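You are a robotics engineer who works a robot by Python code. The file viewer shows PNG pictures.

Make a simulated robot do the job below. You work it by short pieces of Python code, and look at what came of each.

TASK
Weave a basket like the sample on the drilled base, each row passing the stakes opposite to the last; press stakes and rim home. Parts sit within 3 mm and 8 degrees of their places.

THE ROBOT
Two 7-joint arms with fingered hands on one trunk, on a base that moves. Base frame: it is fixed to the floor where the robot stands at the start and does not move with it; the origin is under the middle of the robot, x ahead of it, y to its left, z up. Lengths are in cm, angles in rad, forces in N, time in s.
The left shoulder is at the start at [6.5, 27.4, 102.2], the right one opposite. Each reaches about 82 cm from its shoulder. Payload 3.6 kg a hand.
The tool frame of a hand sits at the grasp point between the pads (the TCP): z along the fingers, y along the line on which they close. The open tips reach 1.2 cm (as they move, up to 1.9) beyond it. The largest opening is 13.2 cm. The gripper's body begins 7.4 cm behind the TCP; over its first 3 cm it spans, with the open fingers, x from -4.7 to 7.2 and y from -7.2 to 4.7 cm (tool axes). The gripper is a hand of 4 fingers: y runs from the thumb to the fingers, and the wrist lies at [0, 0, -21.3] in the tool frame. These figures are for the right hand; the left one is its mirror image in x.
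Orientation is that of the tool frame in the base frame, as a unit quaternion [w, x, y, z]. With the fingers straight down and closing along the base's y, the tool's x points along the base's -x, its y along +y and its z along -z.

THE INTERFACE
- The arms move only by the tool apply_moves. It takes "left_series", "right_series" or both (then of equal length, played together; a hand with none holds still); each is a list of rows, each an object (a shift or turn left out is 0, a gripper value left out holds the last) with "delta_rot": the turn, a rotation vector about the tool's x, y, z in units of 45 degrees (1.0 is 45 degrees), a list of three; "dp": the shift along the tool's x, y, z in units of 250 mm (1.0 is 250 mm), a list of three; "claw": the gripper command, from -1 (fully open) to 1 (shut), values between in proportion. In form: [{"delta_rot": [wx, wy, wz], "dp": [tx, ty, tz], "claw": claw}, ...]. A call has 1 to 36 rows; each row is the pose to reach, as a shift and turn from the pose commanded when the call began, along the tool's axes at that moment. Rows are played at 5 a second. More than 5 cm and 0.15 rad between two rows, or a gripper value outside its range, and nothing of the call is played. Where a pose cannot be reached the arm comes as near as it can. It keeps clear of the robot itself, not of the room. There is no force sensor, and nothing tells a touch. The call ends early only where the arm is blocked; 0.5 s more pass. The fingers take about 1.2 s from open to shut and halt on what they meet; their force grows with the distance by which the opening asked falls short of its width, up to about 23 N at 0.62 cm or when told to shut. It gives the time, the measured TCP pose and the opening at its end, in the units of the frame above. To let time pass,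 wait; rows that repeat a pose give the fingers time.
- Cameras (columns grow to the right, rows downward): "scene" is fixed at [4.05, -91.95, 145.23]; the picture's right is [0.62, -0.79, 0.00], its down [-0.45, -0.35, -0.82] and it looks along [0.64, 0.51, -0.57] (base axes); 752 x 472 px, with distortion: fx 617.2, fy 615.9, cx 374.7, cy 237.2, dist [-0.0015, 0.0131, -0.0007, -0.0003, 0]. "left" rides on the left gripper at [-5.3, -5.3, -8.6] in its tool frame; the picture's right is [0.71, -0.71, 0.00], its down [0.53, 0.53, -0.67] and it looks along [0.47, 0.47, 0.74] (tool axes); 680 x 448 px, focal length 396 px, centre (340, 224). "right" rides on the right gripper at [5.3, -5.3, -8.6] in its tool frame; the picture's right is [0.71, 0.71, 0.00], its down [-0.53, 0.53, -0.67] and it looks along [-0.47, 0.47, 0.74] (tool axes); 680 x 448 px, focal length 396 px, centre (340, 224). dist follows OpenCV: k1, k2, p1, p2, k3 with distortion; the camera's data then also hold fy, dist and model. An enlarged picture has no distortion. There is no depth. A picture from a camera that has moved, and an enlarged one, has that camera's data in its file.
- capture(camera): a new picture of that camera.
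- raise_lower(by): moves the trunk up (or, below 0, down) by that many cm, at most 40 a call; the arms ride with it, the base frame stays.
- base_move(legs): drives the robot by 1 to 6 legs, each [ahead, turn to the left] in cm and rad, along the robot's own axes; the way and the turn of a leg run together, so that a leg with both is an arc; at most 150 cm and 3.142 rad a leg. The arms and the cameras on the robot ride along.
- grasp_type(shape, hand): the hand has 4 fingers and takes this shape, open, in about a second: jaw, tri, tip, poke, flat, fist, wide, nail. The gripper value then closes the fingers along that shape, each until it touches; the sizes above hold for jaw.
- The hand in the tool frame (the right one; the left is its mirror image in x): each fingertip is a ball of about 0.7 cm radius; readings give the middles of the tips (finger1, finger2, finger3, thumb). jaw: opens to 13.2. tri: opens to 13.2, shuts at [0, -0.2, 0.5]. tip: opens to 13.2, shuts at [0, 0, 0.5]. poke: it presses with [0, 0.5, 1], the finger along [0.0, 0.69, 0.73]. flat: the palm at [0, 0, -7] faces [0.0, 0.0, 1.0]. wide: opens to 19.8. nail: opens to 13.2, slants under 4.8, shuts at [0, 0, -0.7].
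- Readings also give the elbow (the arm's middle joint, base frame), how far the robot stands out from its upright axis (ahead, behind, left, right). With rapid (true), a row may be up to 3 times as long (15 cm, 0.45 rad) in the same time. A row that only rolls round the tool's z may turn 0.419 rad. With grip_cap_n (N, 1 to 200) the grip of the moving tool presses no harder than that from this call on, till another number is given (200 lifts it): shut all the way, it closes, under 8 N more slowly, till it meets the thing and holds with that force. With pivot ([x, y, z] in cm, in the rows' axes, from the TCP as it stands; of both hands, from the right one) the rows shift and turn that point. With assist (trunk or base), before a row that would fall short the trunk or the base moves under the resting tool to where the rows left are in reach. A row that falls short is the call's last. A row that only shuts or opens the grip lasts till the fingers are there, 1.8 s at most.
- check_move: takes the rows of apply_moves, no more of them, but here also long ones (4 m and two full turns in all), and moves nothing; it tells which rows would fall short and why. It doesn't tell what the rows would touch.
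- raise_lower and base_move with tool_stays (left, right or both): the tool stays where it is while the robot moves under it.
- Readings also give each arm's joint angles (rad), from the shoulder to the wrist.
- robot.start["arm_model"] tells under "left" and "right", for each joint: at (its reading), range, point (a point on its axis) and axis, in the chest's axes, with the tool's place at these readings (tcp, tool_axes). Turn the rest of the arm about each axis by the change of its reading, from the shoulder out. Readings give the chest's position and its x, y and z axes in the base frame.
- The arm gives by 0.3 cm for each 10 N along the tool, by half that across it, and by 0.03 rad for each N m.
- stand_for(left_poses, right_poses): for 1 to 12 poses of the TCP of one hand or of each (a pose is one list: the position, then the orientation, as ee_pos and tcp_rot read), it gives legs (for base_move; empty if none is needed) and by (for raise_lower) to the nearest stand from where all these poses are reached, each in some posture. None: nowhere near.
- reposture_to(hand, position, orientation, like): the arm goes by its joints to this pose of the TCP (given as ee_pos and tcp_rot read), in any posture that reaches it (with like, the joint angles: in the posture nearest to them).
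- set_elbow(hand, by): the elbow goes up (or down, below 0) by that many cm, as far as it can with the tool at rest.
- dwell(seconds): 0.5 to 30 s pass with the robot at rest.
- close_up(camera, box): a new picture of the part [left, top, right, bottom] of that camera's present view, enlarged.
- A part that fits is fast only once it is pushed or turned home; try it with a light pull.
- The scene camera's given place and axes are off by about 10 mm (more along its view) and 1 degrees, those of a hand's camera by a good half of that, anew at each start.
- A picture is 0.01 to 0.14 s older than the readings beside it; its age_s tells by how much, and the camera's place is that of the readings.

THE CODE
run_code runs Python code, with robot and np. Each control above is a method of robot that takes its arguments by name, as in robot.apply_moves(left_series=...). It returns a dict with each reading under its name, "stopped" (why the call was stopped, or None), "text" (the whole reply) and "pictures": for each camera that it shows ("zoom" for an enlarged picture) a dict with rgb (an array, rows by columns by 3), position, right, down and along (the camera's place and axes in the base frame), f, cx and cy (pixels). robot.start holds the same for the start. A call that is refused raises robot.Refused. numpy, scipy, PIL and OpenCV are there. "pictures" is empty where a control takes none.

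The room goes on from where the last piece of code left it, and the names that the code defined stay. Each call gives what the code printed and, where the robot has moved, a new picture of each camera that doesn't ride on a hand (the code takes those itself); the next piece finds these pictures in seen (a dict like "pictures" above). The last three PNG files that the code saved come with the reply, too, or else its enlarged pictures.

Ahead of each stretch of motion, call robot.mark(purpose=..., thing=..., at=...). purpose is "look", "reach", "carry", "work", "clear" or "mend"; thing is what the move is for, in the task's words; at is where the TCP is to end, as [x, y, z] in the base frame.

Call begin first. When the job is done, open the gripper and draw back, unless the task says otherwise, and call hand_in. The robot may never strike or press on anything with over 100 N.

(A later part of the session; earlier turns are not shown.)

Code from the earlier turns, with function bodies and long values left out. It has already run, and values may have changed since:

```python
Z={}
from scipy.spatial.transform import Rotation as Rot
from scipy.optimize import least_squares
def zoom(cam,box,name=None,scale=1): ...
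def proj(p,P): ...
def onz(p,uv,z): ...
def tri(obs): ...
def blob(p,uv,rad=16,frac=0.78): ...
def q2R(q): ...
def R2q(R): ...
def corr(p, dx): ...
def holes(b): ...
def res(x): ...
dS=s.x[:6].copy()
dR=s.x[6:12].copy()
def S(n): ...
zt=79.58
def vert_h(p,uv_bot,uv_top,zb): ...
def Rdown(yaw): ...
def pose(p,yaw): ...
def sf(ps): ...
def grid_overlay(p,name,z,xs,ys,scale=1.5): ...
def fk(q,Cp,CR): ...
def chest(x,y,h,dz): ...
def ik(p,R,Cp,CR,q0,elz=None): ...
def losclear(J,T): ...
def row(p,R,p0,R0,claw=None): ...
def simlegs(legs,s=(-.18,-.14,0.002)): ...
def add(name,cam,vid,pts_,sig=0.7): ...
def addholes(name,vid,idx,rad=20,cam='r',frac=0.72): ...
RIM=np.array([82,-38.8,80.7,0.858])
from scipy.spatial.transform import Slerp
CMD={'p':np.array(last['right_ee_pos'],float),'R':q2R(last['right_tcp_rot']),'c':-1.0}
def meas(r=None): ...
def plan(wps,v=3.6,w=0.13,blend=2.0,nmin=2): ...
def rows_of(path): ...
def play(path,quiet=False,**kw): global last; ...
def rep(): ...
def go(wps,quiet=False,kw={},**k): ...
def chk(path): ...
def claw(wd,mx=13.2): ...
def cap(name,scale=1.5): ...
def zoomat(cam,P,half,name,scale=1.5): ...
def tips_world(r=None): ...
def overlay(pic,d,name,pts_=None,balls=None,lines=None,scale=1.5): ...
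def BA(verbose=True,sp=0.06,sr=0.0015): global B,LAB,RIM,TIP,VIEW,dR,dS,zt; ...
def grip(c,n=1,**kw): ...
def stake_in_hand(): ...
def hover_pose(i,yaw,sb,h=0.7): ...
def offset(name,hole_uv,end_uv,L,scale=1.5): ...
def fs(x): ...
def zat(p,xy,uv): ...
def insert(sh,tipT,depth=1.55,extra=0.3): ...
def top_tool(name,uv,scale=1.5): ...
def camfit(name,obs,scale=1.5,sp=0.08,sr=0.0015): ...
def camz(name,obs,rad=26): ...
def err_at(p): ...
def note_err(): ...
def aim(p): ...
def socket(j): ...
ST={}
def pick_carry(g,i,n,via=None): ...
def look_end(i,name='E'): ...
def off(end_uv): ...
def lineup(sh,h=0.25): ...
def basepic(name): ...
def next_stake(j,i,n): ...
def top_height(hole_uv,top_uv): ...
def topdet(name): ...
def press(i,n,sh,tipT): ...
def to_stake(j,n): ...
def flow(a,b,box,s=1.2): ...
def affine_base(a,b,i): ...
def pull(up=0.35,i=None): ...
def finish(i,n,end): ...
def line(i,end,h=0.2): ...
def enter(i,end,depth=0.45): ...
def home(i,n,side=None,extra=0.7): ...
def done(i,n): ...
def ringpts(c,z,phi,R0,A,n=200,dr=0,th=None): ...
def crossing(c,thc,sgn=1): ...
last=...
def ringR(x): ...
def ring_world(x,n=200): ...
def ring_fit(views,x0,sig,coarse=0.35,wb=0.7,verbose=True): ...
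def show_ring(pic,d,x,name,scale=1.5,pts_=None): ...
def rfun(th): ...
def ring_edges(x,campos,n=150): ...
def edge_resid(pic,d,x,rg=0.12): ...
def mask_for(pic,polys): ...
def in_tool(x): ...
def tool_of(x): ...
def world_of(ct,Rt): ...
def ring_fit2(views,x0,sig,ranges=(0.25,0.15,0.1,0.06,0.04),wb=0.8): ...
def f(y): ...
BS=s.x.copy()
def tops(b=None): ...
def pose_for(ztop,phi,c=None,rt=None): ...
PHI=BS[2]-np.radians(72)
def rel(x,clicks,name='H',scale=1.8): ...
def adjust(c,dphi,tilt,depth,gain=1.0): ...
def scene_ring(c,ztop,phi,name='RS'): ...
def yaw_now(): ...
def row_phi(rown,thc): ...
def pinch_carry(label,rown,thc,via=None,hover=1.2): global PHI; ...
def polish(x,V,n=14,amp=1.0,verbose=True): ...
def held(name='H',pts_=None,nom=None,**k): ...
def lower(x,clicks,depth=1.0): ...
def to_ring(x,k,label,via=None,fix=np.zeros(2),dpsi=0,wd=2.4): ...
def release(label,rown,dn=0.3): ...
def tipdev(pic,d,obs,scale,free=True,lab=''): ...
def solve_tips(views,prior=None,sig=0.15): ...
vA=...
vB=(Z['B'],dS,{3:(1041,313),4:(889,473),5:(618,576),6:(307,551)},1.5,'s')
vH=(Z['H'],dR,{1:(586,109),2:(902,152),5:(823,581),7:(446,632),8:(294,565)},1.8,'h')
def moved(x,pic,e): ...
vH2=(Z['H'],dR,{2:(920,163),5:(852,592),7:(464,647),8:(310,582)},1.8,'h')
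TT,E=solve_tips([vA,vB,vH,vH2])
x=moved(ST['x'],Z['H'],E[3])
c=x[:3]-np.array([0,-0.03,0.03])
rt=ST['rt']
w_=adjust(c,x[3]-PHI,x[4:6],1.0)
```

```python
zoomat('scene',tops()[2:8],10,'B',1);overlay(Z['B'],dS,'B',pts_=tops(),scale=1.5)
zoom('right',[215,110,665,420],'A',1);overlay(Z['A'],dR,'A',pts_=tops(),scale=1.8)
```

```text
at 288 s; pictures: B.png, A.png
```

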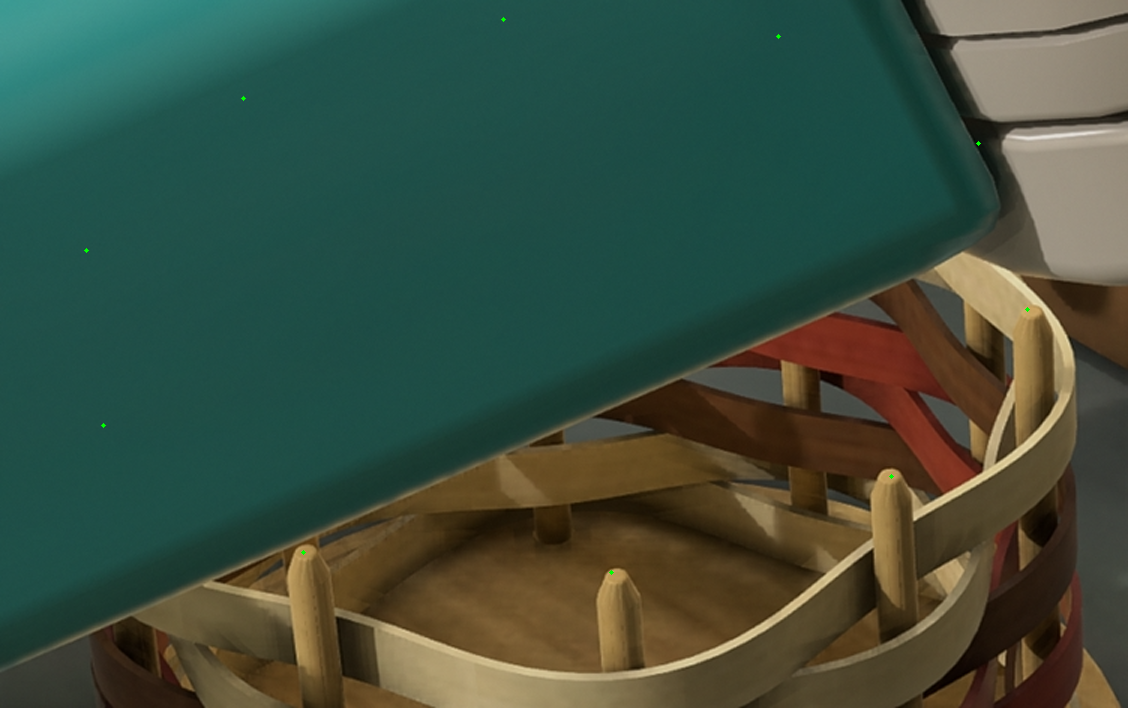

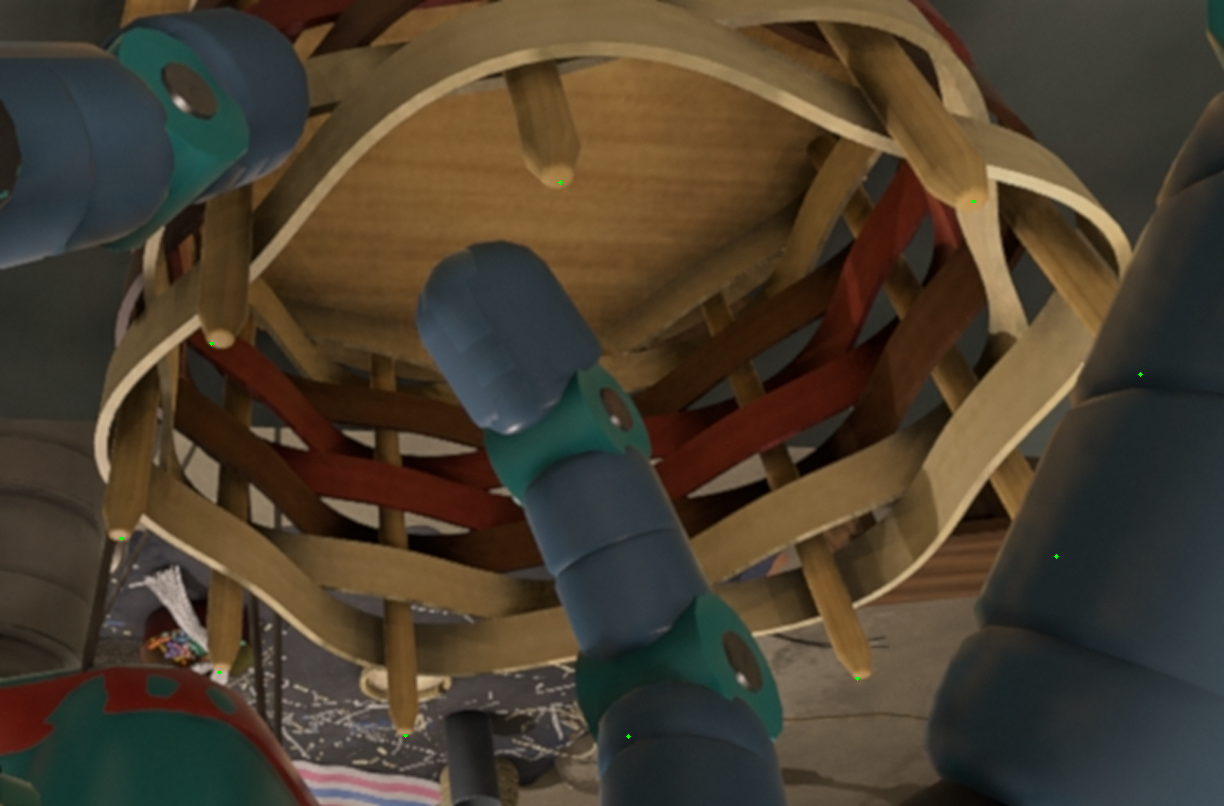

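```python
vA=(Z['A'],dR,{0:(221,339),1:(557,178),2:(971,201),5:(859,674),7:(404,734),8:(219,672),9:(121,536)},1.8,'h')
vB=(Z['B'],dS,{3:(1030,311),4:(890,475),5:(616,574),6:(307,552)},1.5,'s')
TT,E=solve_tips([vA,vB],sig=0.1)
for yaw in (135,180):
  for zz in (80.0,85,94):
    g=np.array([RIM[0],RIM[1],zz]);R=Rdown(yaw)
    path=plan([(np.r_[CMD['p'][:2],94],None,None),(np.r_[g[:2],max(zz,86)],R,None),(g,None,None)])
    print(yaw,zz);chk(path)
def quat(R):
    q=Rot.from_matrix(R).as_quat();return [q[3],q[0],q[1],q[2]]
r=robot.stand_for(right_poses=[[RIM[0],RIM[1],80.0]+quat(Rdown(135)),[RIM[0],RIM[1],86.0]+quat(Rdown(135)),[BS[0],BS[1],94.0]+quat(Rdown(135))]);print(r['text'])
```

```text
rad [-0.05  0.02 -0.02  0.03 -0.04  0.01 -0.03  0.04  0.03  0.01]
tan [-0.08  0.03 -0.02 -0.02  0.    0.05  0.02 -0.02  0.03 -0.  ]
mean [ 0.   -0.01] cost 1.7
135 80.0
every row is in reach
right fingertips at the last pose, as now bent (base frame): [[90.0, -45.2, 80.9], [82.0, -39.8, 79.4], [76.6, -32.0, 80.7], [84.5, -37.3, 79.4]]
135 85
every row is in reach
right fingertips at the last pose, as now bent (base frame): [[90.0, -45.2, 85.9], [82.0, -39.8, 84.4], [76.6, -31.9, 85.7], [84.5, -37.3, 84.4]]
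135 94
right hand would fall short: row 10 (row 10: the arm is stretched; short by 0.5 cm and 0.0 rad; no clear posture reaches the last pose from here; it does with the base 10.0 cm ahead and 0.0 to the left; it does with the tool turned by [0.0, -0.262, 0.0] rad about the base axes; with assist the robot looks for a place from which the rows are in reach)
right fingertips at the last pose, as now bent (base frame): [[90.0, -45.2, 94.9], [82.0, -39.8, 93.4], [76.5, -31.9, 94.7], [84.5, -37.3, 93.4]]
180 80.0
every row is in reach
right fingertips at the last pose, as now bent (base frame): [[92.8, -38.5, 80.9], [83.3, -40.4, 79.4], [73.9, -38.6, 80.7], [83.3, -36.8, 79.4]]
180 85
every row is in reach
right fingertips at the last pose, as now bent (base frame): [[92.7, -38.5, 85.9], [83.3, -40.4, 84.4], [73.8, -38.6, 85.7], [83.2, -36.8, 84.4]]
180 94
right hand would fall short: row 10 (row 10: the arm is stretched; short by 0.5 cm and 0.017 rad; no clear posture reaches the last pose from here; it does with the base 10.0 cm ahead and 0.0 to the left; it does with the tool turned by [0.0, -0.262, 0.0] rad about the base axes; with assist the robot looks for a place from which the rows are in reach)
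right fingertips at the last pose, as now bent (base frame): [[92.7, -38.5, 94.9], [83.2, -40.4, 93.4], [73.8, -38.6, 94.7], [83.2, -36.8, 93.4]]
legs: [[0.0, -1.571], [7.5, 0.0], [0.0, 2.618]]
by: 0.0
at 288 s; pictures: scene
```

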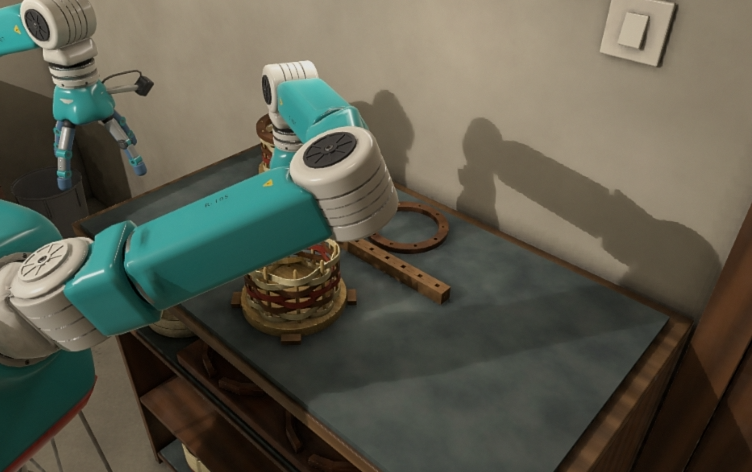

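```python
pc=corr(Z['RM'],dS)
print(onz(pc,np.array([(570,0),(1128,262),(720,0),(1128,190)])/1.5,zt).round(1))
print('rack',onz(pc,np.array([(0,483),(410,707)])/1.5,81.67).round(1))
Cp=np.array(last['chest position']);CR=np.array(last['chest axes']).T;q0=np.array(last['right_joint angles'])
for p_,yaw in (((83.37,-38.55,84),220),((83.37,-38.55,80),220),((55.4,-36.3,93),222)):
    q,e,J=ik(np.array(p_),Rdown(yaw),Cp,CR,q0);print(q.round(2),round(e,2),J[[0,3,5]].round(1).tolist())
zoomat('scene',np.array([[92,-60,79.4],[92,-20,79.4],[92,-40,90]]),10,'A2',1.3)
```

```text
[[ 93.9 -31.2  79.4]
 [ 93.  -43.6  79.4]
 [ 95.6 -33.3  79.4]
 [ 94.9 -42.4  79.4]]
rack [[ 73.4 -34.7  81.7]
 [ 72.8 -43.3  81.7]]
[ 1.62  0.93 -1.56  0.51 -1.28  1.55 -2.05] 0.0 [[19.9, -31.2, 100.2], [54.6, -42.1, 105.1], [83.4, -38.5, 105.3]]
[ 1.55  0.92 -1.55  0.53 -1.28  1.48 -2.04] 0.0 [[19.9, -31.2, 100.2], [54.7, -42.3, 103.1], [83.4, -38.5, 101.3]]
[ 1.88  1.74 -1.49  2.15 -1.18  1.58 -1.19] 0.0 [[19.9, -31.2, 100.2], [40.2, -60.9, 112.9], [55.4, -36.3, 114.3]]
at 288 s; pictures: A2.png
```

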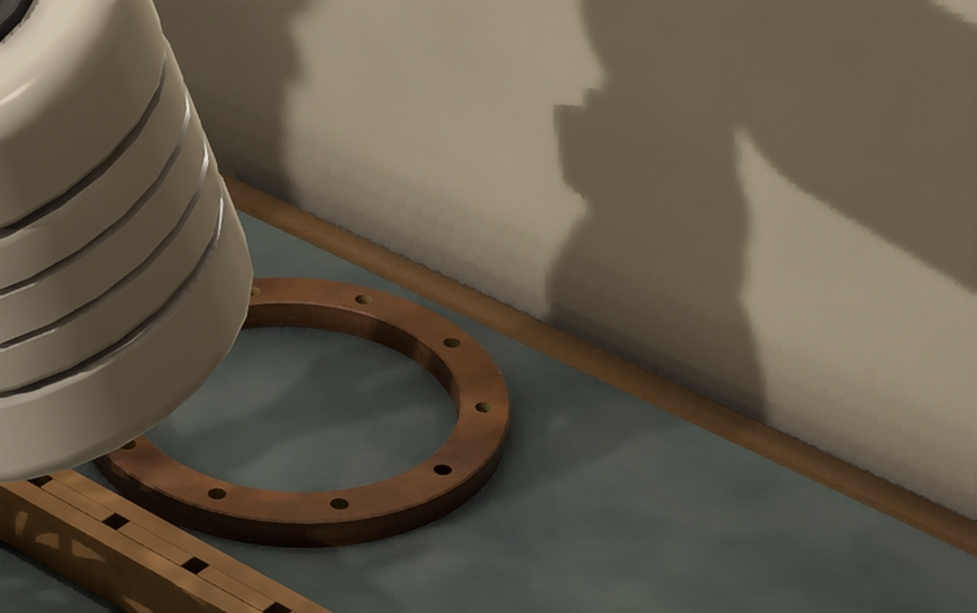

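```python
g=np.array([RIM[0],RIM[1],80.0])
robot.mark(purpose='reach',thing='rim',at=list(g))
last=robot.grasp_type(shape='wide',hand='right');CMD['c']=-1.0
print(last['right_fingertips'],last['right_grip_width'],last['stopped'])
a=CMD['p'];R=Rdown(220);sl=Slerp([0,1],Rot.from_matrix([CMD['R'],R]))
cw=claw(18.0,19.8)
path=plan([(np.r_[a[:2]+[0.5,0],93.6],None,None,1.8),((75.5,-36.8,93.0),sl(0.75).as_matrix(),cw),(np.r_[aim(g)[:2]-[1.0,0],87],R,None,2.6),(np.r_[aim(g)[:2],82.6],None,None,1.6)],blend=2.0,w=0.14)
print(aim(g));assert chk(path);play(path);note_err()
print(last['right_fingertips'],last['right_grip_width'],last['chest position'])
cap('C',1.8);zoomat('scene',holes([*RIM[:3],11,RIM[3]]),12,'RM2',1.5)
```

```text
[[10.31, -0.02, -1.74], [0.0, 10.21, -1.47], [-10.21, -0.01, -1.55], [-0.03, -10.32, -1.76]] 19.46 None
[ 83.4228165  -38.45940578  80.15860527]
every row is in reach
right fingertips at the last pose, as now bent (base frame): [[91.2, -31.8, 84.3], [89.9, -46.3, 84.1], [75.5, -45.1, 84.1], [76.6, -30.6, 84.2]]
t 293.3 tcp [ 83.14 -38.47  82.69] err [-0.28 -0.01  0.09] rot err [-0.0012 -0.0026  0.0061] w 18.47 elb [54.51, -42.72, 104.43] q [ 1.59  0.95 -1.49  0.56 -1.34  1.54 -2.02]
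[[9.62, -0.01, -1.02], [-0.01, 9.55, -0.94], [-9.85, -0.03, -1.21], [0.02, -9.67, -1.2]] 18.47 [11.46, -11.41, 100.31]
at 293 s; pictures: scene, C.png, RM2.png
```

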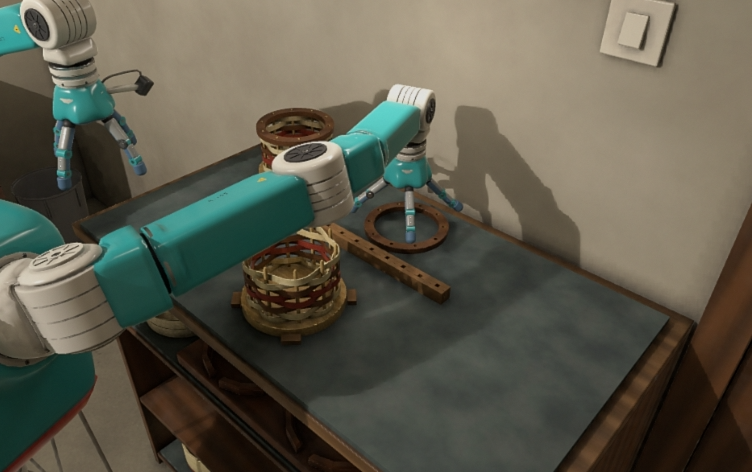

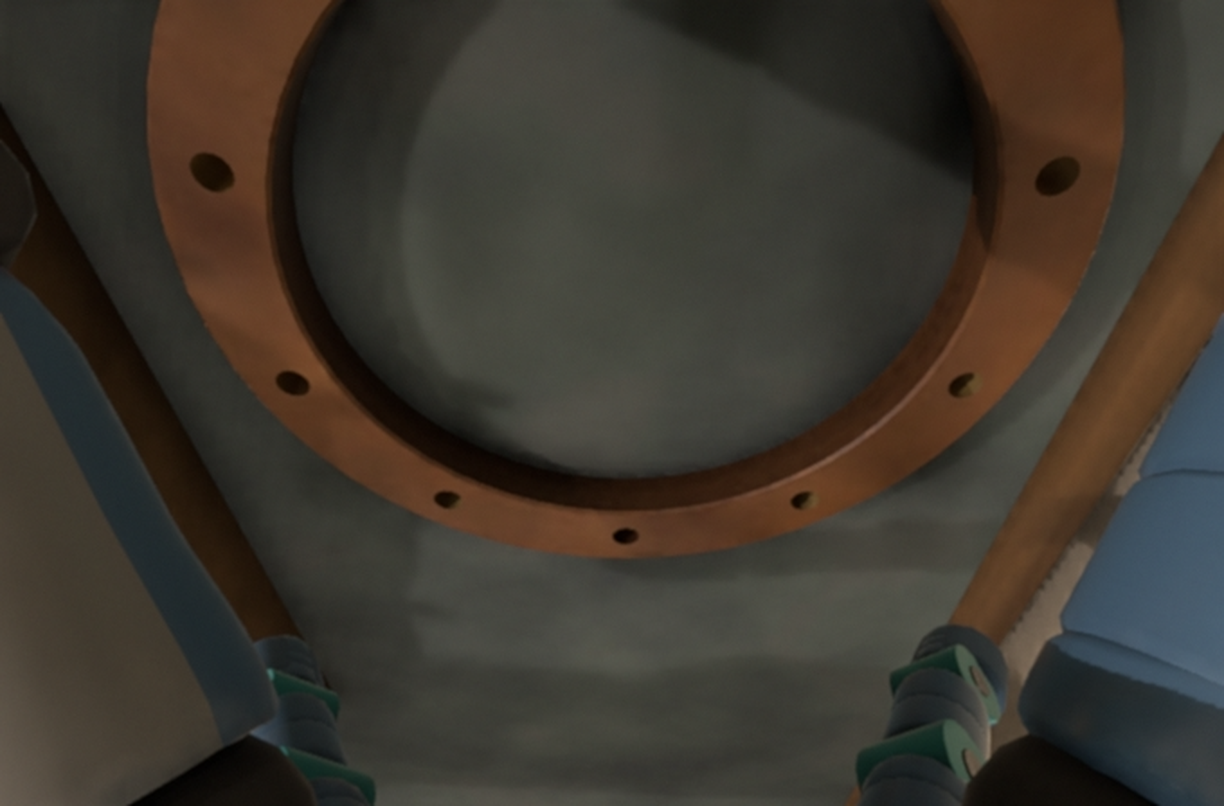

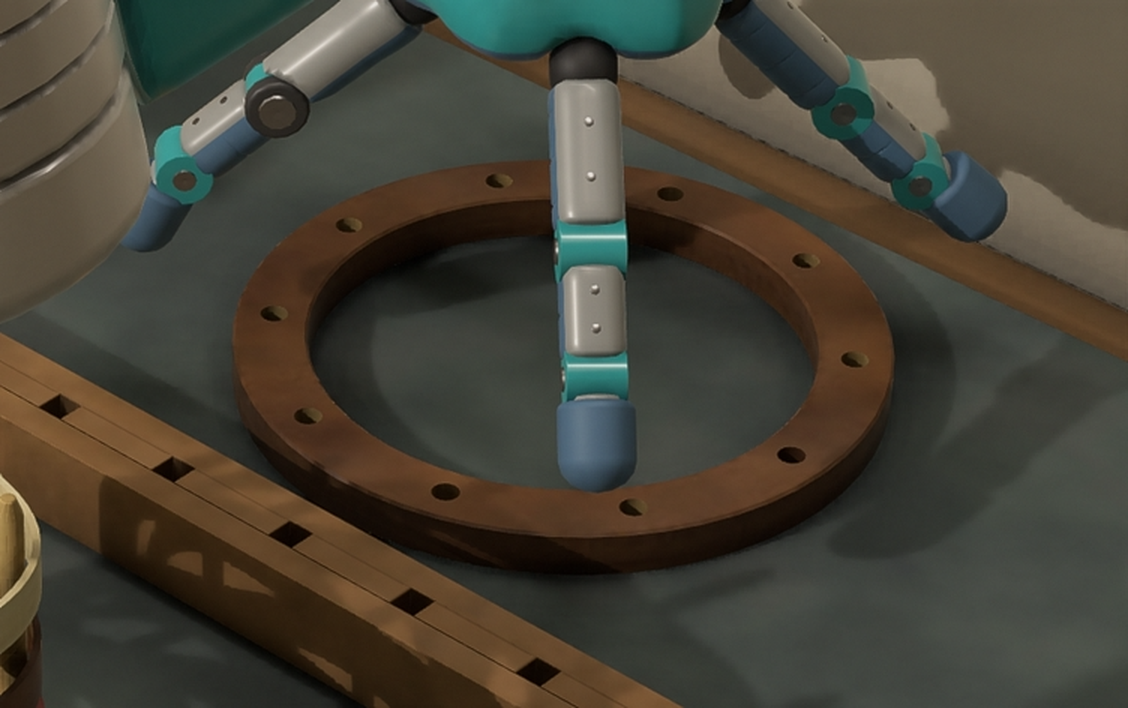

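```python
tw=tips_world();print(tw.round(2))
p,R=meas()
for nm,k in (('F1',1),('F2',3)):
    zoomat('scene',np.array([tw[k]+[0,0,-1],tw[k]+[0,0,4]+(p-tw[k])*0.4]),10,nm,1)
    overlay(Z[nm],dS,nm,balls=[tw[k]],lines=[np.array([tw[k]+[0,0,-2],tw[k]+[0,0,3]]),np.array([tw[k],tw[k]+(p-tw[k])*[.3,.3,0]])],scale=1.2)
zoom('scene',[30,70,170,200],'F3',1.2)
```

```text
[[ 90.46 -32.23  83.72]
 [ 89.31 -45.75  83.65]
 [ 75.61 -44.82  83.89]
 [ 76.89 -31.09  83.87]]
at 293 s; pictures: F1.png, F2.png, F3.png
```

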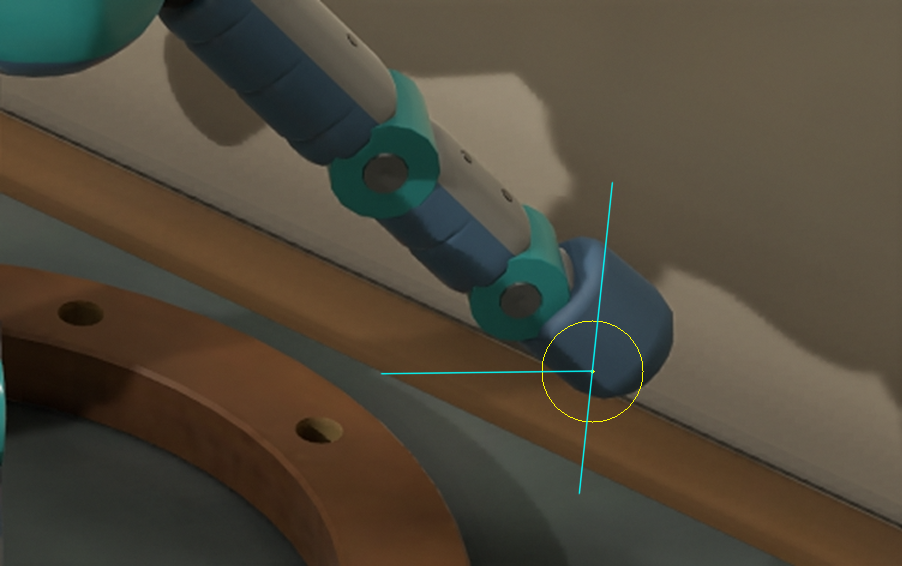

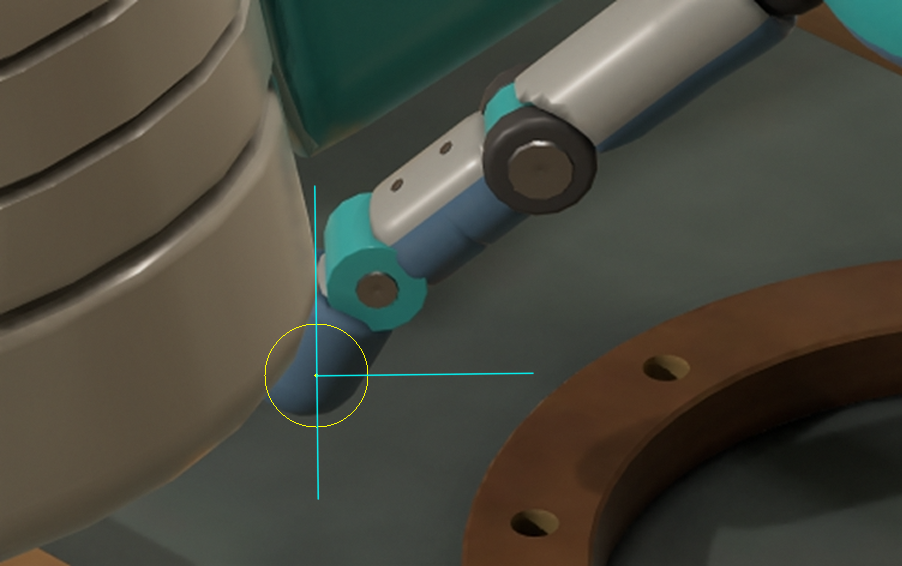

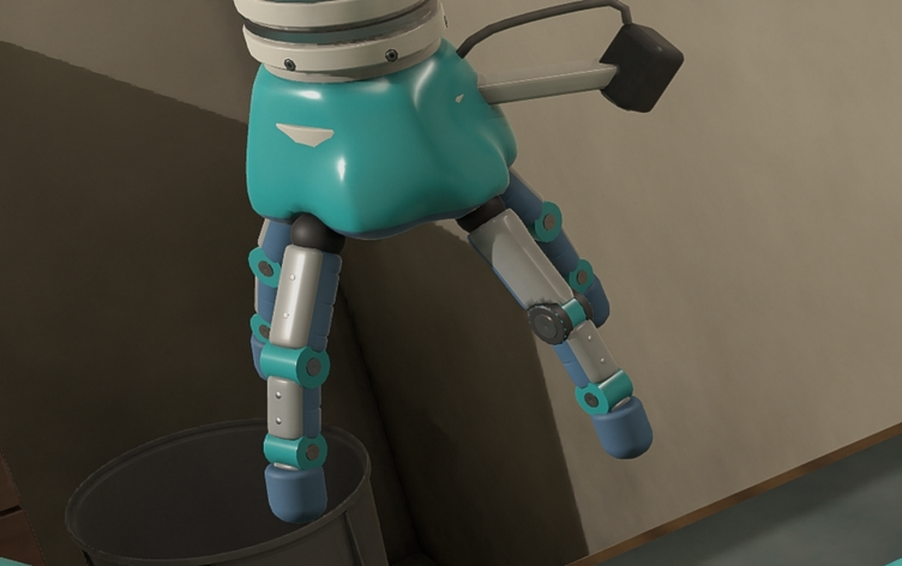

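```python
def rim_holes(x,z=0,r=7.0):
    t=np.arange(10)*np.pi/5;return np.c_[r*np.cos(t),r*np.sin(t),np.full(10,z)]@ringR(x).T+x[:3]
def rim_circ(x,r,z,n=120):
    t=np.linspace(0,2*np.pi,n);return np.c_[r*np.cos(t),r*np.sin(t),np.full(n,z)]@ringR(x).T+x[:3]
def rim_fit(pic,d,uv,x0,sig=(1,1,1,.1,.05,.05)):
    pc=corr(pic,d);x0=np.array(x0,float);pr_=proj(pc,rim_holes(x0));idx=[np.linalg.norm(pr_-o,axis=1).argmin() for o in uv]
    s=least_squares(lambda x:np.r_[((proj(pc,rim_holes(x)[idx])-uv)/0.4).ravel(),(x-x0)/np.array(sig)],x0)
    x=s.x;print('rim',x[:3].round(2),np.degrees(x[3:]).round(2),'px',np.abs(s.fun[:-6]*0.4).max().round(2),[int(i) for i in idx]);return x
xR0=np.array([*RIM,0,0])
xR=rim_fit(Z['C'],dR,np.array([(212,172),(292,382),(447,499),(625,536),(804,500),(964,385),(1057,176)])/1.8,xR0)
p,R=meas();print('in tool',((xR[:3]-p)@R).round(2),'tool z',R[:,2].round(4),'rim normal in tool',(R.T@ringR(xR)[:,2]).round(4))
overlay(Z['C'],dR,'C',pts_=rim_holes(xR),lines=[rim_circ(xR,7.95,0),rim_circ(xR,6.05,0),rim_circ(xR,6.05,-1.1)],scale=1.8)
```

```text
rim [ 83.29 -38.67  80.57] [48.92  0.06  0.1 ] px 0.31 [3, 4, 5, 6, 7, 8, 9]
in tool [-0.02  0.24  2.12] tool z [ 0.0026 -0.0012 -1.    ] rim normal in tool [ 0.0018  0.0045 -1.    ]
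at 293 s; pictures: C.png
```

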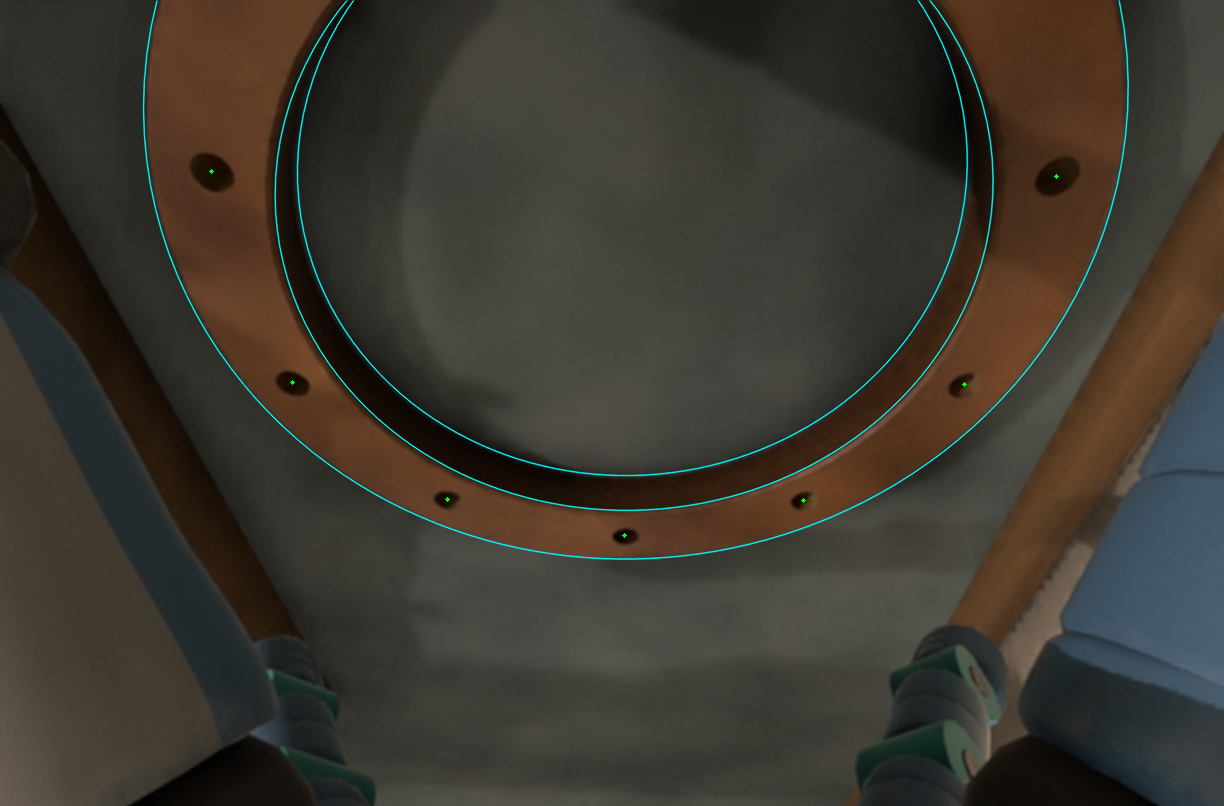

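```python
robot.mark(purpose='reach',thing='rim',at=[float(xR[0]),float(xR[1]),81.4])
d=np.r_[(xR[:3]-p)[:2],0];a=CMD['p']+d;Rn=CMD['R'];c0=CMD['c'];c1=claw(7.8,19.8)
rows=[(CMD['p']+d*f,Rn,c0+(c1-c0)*g_) for f,g_ in ((.4,.35),(.8,.7),(1,1),(1,1))]+[(a-[0,0,h],Rn,c1) for h in (0.35,0.85,1.25)]
play(rows,grip_cap_n=18)
print(last['right_fingertips'],last['right_grip_width']);print(tips_world().round(2))
cap('C',1.8);zoomat('scene',holes([*RIM[:3],9,RIM[3]]),12,'RM2',1);overlay(Z['RM2'],dS,'RM2',balls=tips_world(),scale=1.5)
```

```text
t 300.0 tcp [ 83.45 -38.62  81.31] err [-0.12  0.04 -0.04] rot err [-0.0038 -0.0014  0.0061] w 7.77 elb [54.62, -42.43, 103.83] q [ 1.56  0.92 -1.49  0.52 -1.34  1.52 -2.05]
[[4.49, 0.01, 0.47], [0.0, 4.54, 0.58], [-4.47, -0.02, 0.53], [0.0, -4.55, 0.52]] 7.77
[[ 86.88 -35.72  80.83]
 [ 86.39 -42.08  80.75]
 [ 80.03 -41.5   80.79]
 [ 80.5  -35.15  80.77]]
at 300 s; pictures: scene, C.png, RM2.png
```

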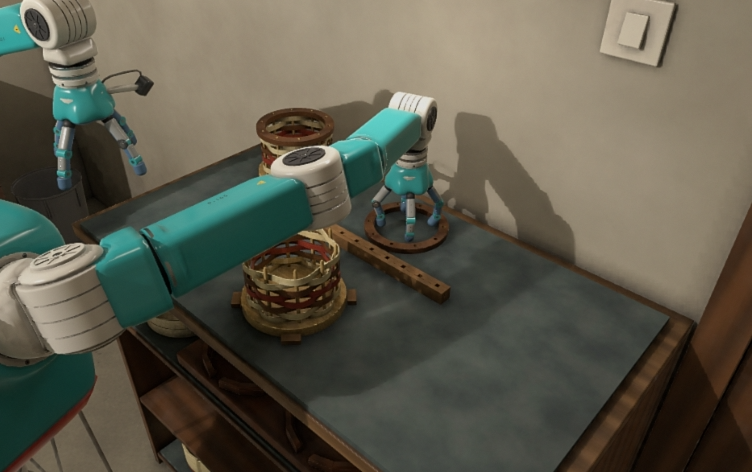

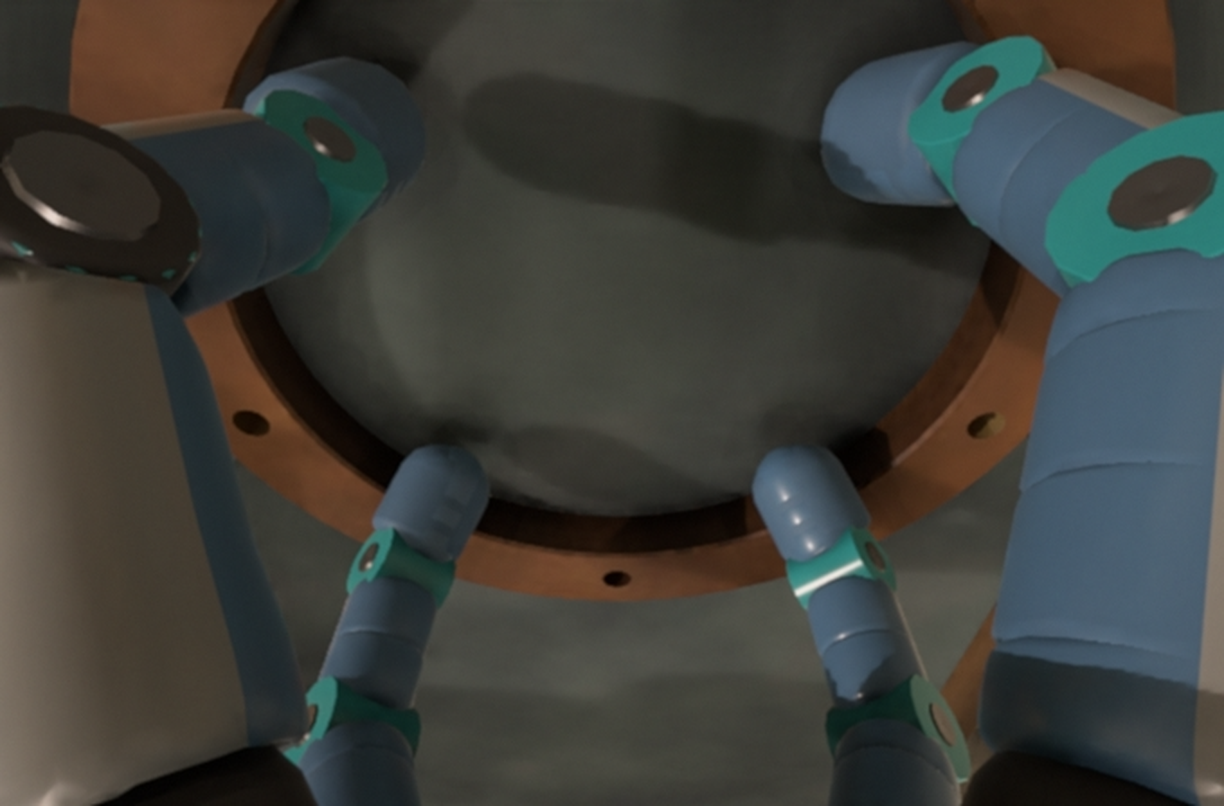

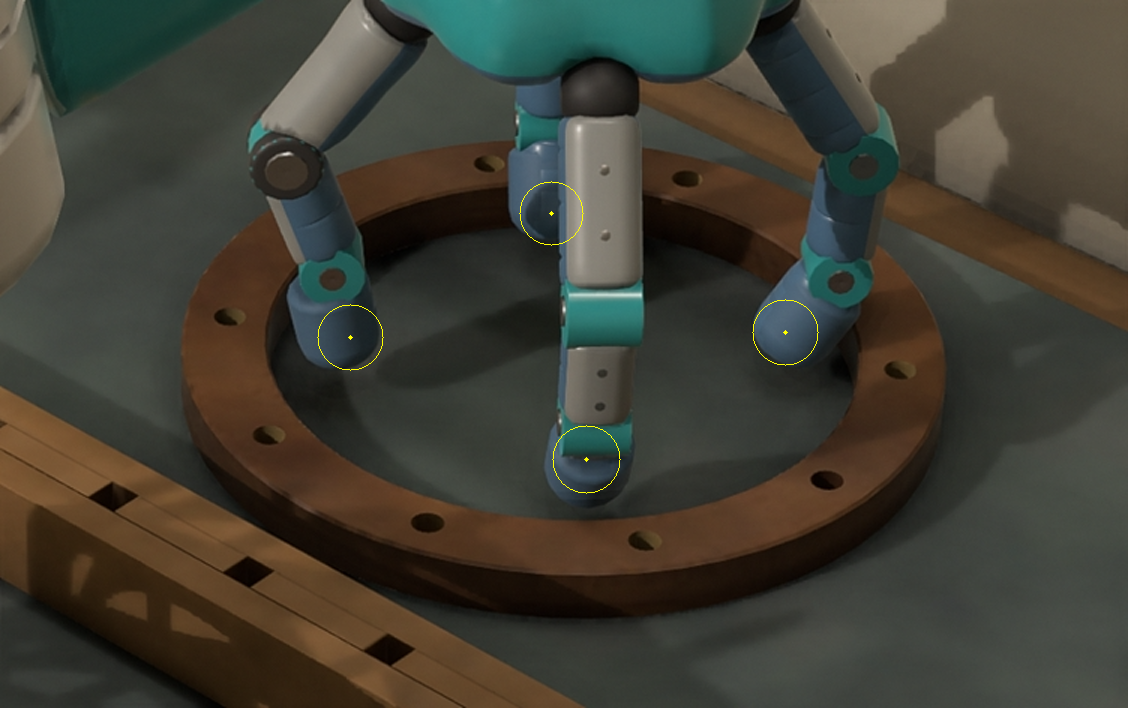

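```python
xR1=rim_fit(Z['C'],dR,np.array([(251,423),(616,578),(987,426)])/1.8,np.r_[xR[:3],RIM[3],0,0],sig=(.3,.3,.3,.003,.004,.004))
p,R=meas();w=(xR1[:3]-p)@R;print('in tool',w.round(2))
dz=w[2]-0.17   # rim top 0.17 beyond the TCP -> tip centres 0.35 under its top
d=np.r_[(xR1[:3]-p)[:2],0];a=CMD['p']+d-[0,0,dz];print(d.round(2),dz)
play([(CMD['p']+d*.6-[0,0,dz*.55],CMD['R'],CMD['c']),(a,CMD['R'],CMD['c']),(a,CMD['R'],claw(8.5,19.8)),(a,CMD['R'],claw(9.3,19.8))],grip_cap_n=8)
print(last['right_fingertips'],last['right_grip_width']);print(tips_world().round(2))
cap('C',1.8);zoomat('scene',holes([*RIM[:3],9,RIM[3]]),12,'RM2',1);overlay(Z['RM2'],dS,'RM2',pts_=rim_holes(xR0),balls=tips_world(),scale=1.5)
```

```text
rim [ 83.39 -38.57  80.58] [48.97  0.21 -0.03] px 0.38 [4, 6, 8]
in tool [-0.01 -0.08  0.73]
[-0.06  0.05  0.  ] 0.5632110293981897
t 301.3 tcp [ 83.4  -38.67  80.81] err [-0.11 -0.06  0.02] rot err [-0.0038 -0.0014  0.0042] w 9.02 elb [54.44, -42.41, 103.32] q [ 1.56  0.92 -1.49  0.53 -1.34  1.51 -2.04]
[[5.29, 0.02, 0.49], [0.03, 5.27, 0.64], [-5.21, 0.07, 0.43], [-0.05, -5.25, 0.47]] 9.02
[[ 87.45 -35.27  80.31]
 [ 86.83 -42.68  80.19]
 [ 79.47 -42.09  80.39]
 [ 79.97 -34.7   80.32]]
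at 301 s; pictures: scene, C.png, RM2.png
```

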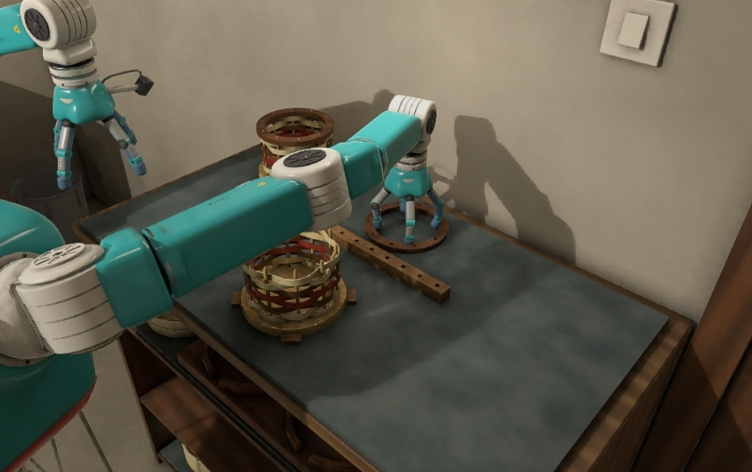

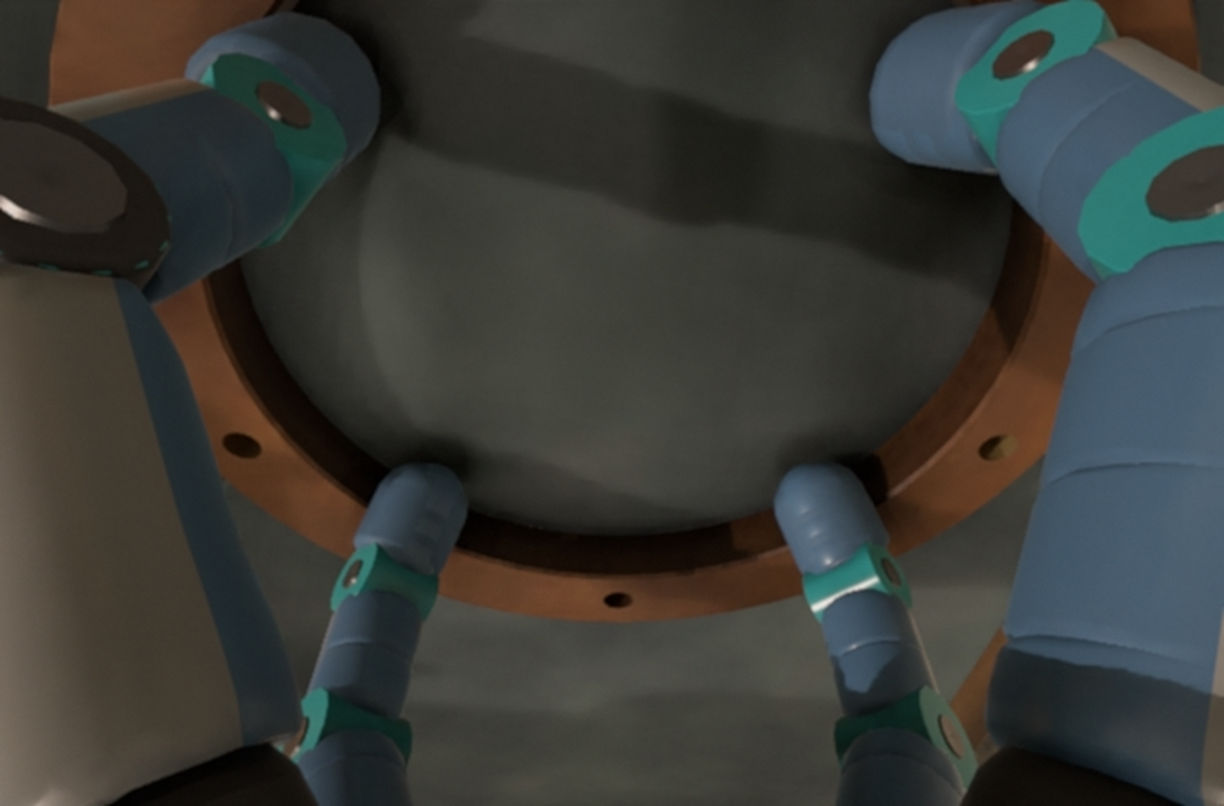

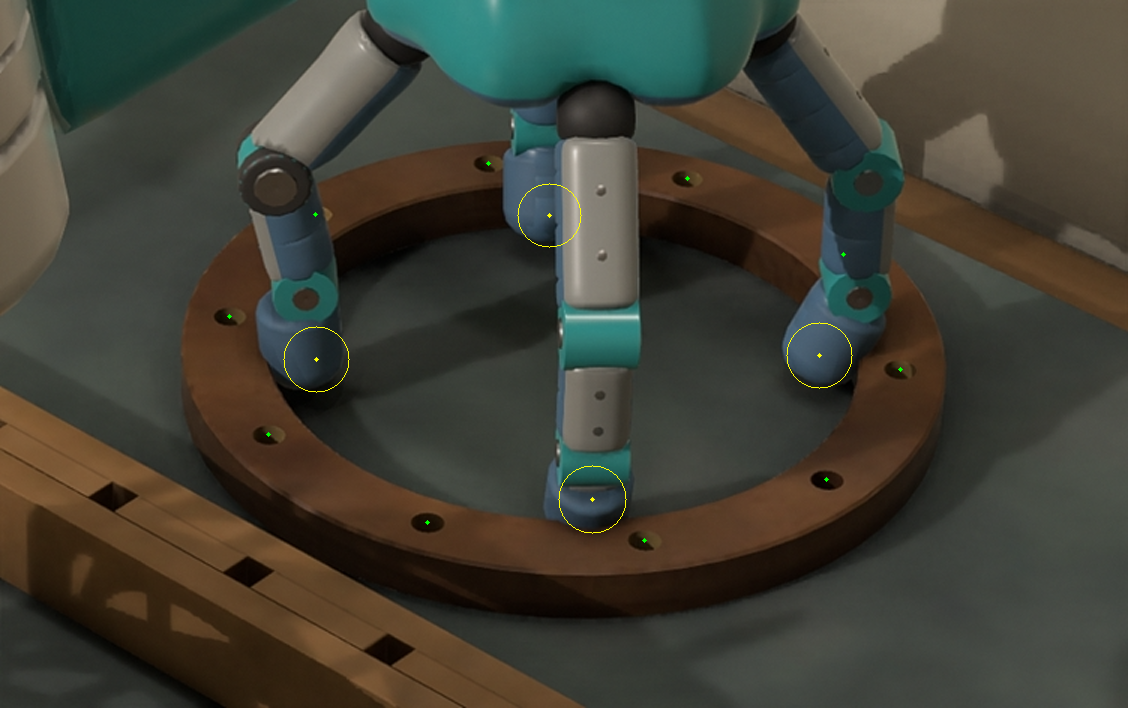

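```python
a=CMD['p']-[0,0,0.12]
play([(a,CMD['R'],claw(9.7,19.8)),(a,CMD['R'],claw(10.6,19.8))],grip_cap_n=8)
print(last['right_fingertips'],last['right_grip_width']);print(tips_world().round(2))
cap('C',1.8);zoomat('scene',holes([*RIM[:3],9,RIM[3]]),12,'RM2',1);overlay(Z['RM2'],dS,'RM2',pts_=rim_holes(xR0),balls=tips_world(),scale=1.5)
```

```text
t 306.6 tcp [ 83.45 -38.62  80.83] err [-0.06 -0.01  0.16] rot err [-0.0073 -0.0091  0.0023] w 9.72 elb [54.44, -42.41, 103.32] q [ 1.56  0.92 -1.49  0.53 -1.34  1.51 -2.04]
[[5.32, -0.15, 0.61], [0.08, 5.38, 0.57], [-5.4, -0.07, 0.6], [0.05, -5.42, 0.42]] 9.72
[[ 87.43 -35.08  80.23]
 [ 86.98 -42.69  80.32]
 [ 79.28 -42.05  80.22]
 [ 80.   -34.45  80.35]]
at 308 s; pictures: scene, C.png, RM2.png
```

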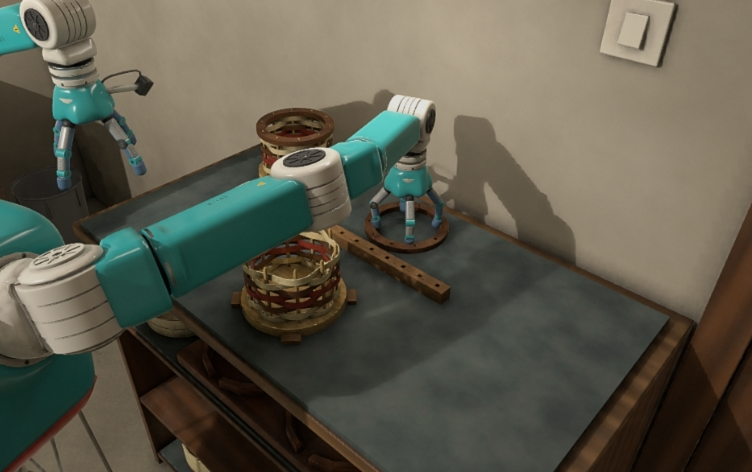

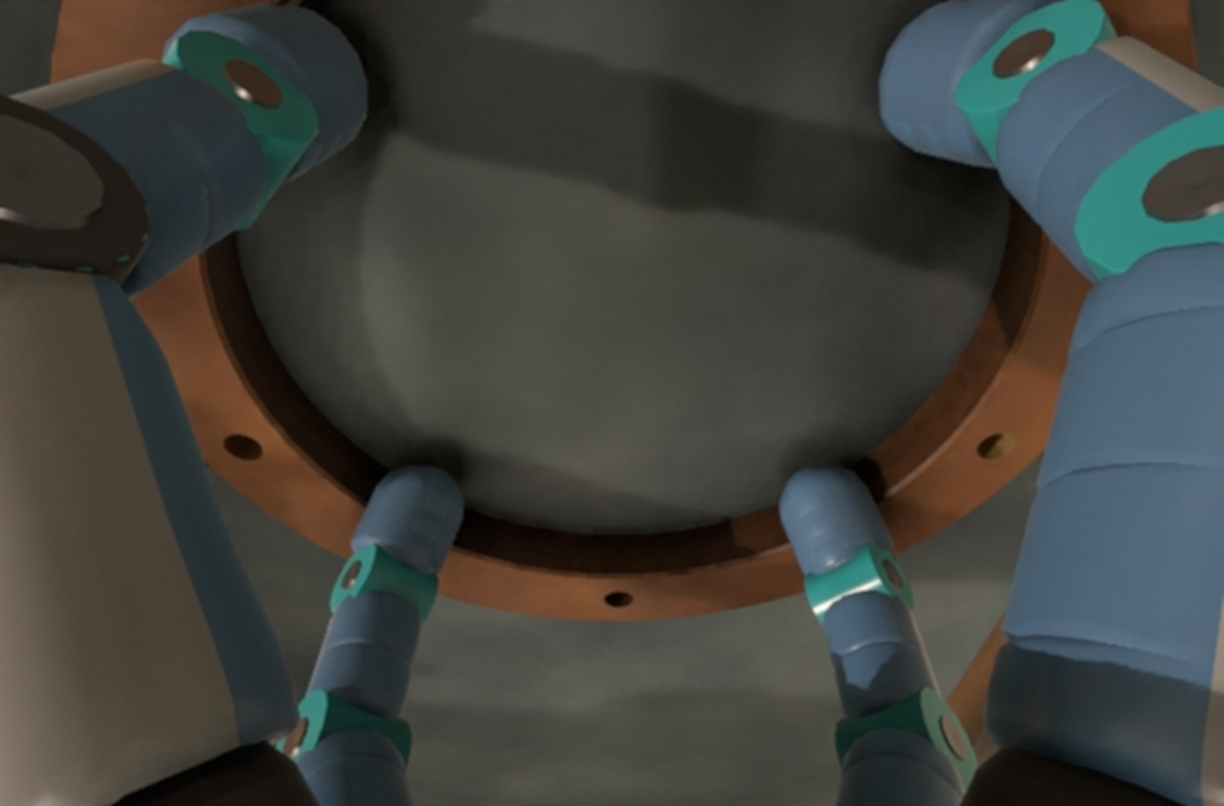

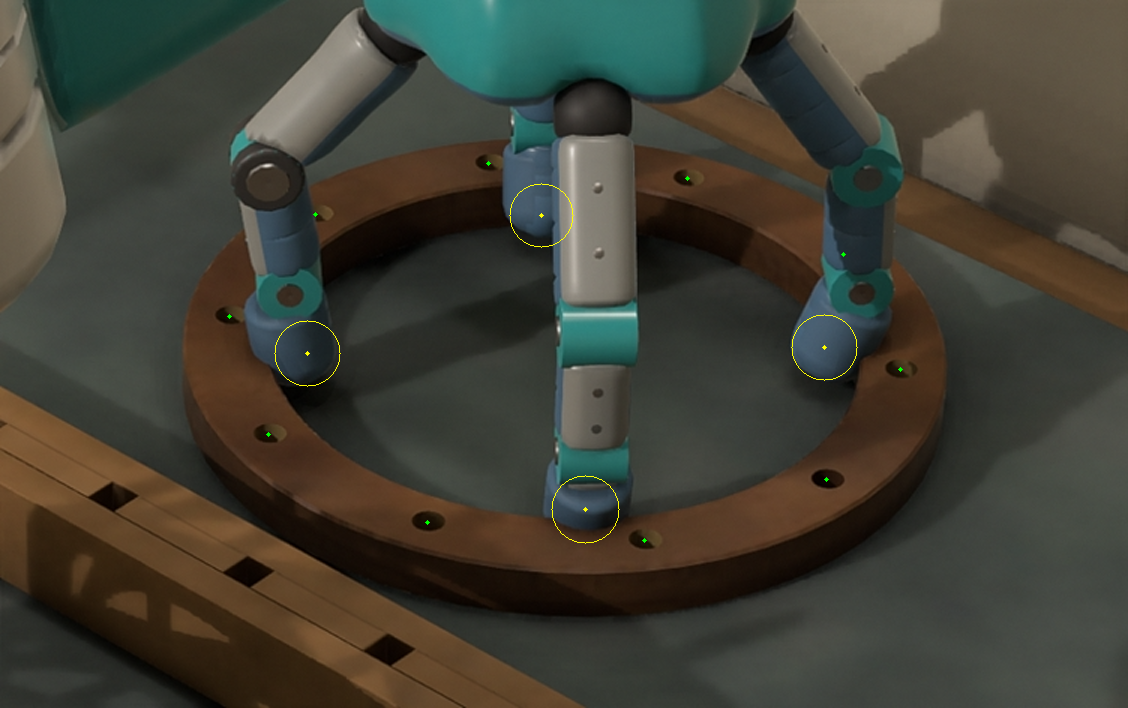

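```python
robot.mark(purpose='carry',thing='rim',at=[BS[0],BS[1],91.3])
def rim_now(uv,nom,name='C',scale=1.8,sig=(.3,.3,.3,.02,.02,.02)):
    p,R=meas();ct,Rt=nom;c=p+R@ct;Rm=R@Rt;t=np.cross([0,0,1],Rm[:,2]);x0=np.r_[c,np.arctan2(Rm[1,0],Rm[0,0]),t[:2]]
    x=rim_fit(Z[name],dR,np.array(uv)/scale,x0,sig);return x,((x[:3]-p)@R,R.T@ringR(x))
xg=rim_fit(Z['C'],dR,np.array([(243,447),(618,599),(996,445)])/1.8,np.r_[xR1[:3],RIM[3],0,0],sig=(.3,.3,.3,.003,.004,.004))
p,R=meas();RT=((xg[:3]-p)@R,R.T@ringR(xg));print(RT[0].round(2))
a=CMD['p'];play([(a+[0,0,h],CMD['R'],CMD['c']) for h in (0.4,1.0,1.6)])
print(last['right_fingertips'],last['right_grip_width'])
cap('C',1.8);zoomat('scene',holes([*RIM[:3],9,RIM[3]])+[0,0,0.8],12,'RM2',1.5)
```

```text
rim [ 83.31 -38.52  80.72] [48.95 -0.02 -0.03] px 0.17 [4, 6, 8]
[-0.04 -0.17  0.11]
t 309.0 tcp [ 83.55 -38.58  82.28] err [0.04 0.03 0.01] rot err [-0.0019 -0.0007  0.0086] w 9.72 elb [54.66, -42.28, 103.86] q [ 1.58  0.92 -1.48  0.52 -1.34  1.54 -2.05]
[[5.32, -0.15, 0.61], [0.08, 5.38, 0.57], [-5.4, -0.07, 0.6], [0.05, -5.42, 0.42]] 9.72
at 310 s; pictures: scene, C.png, RM2.png
```

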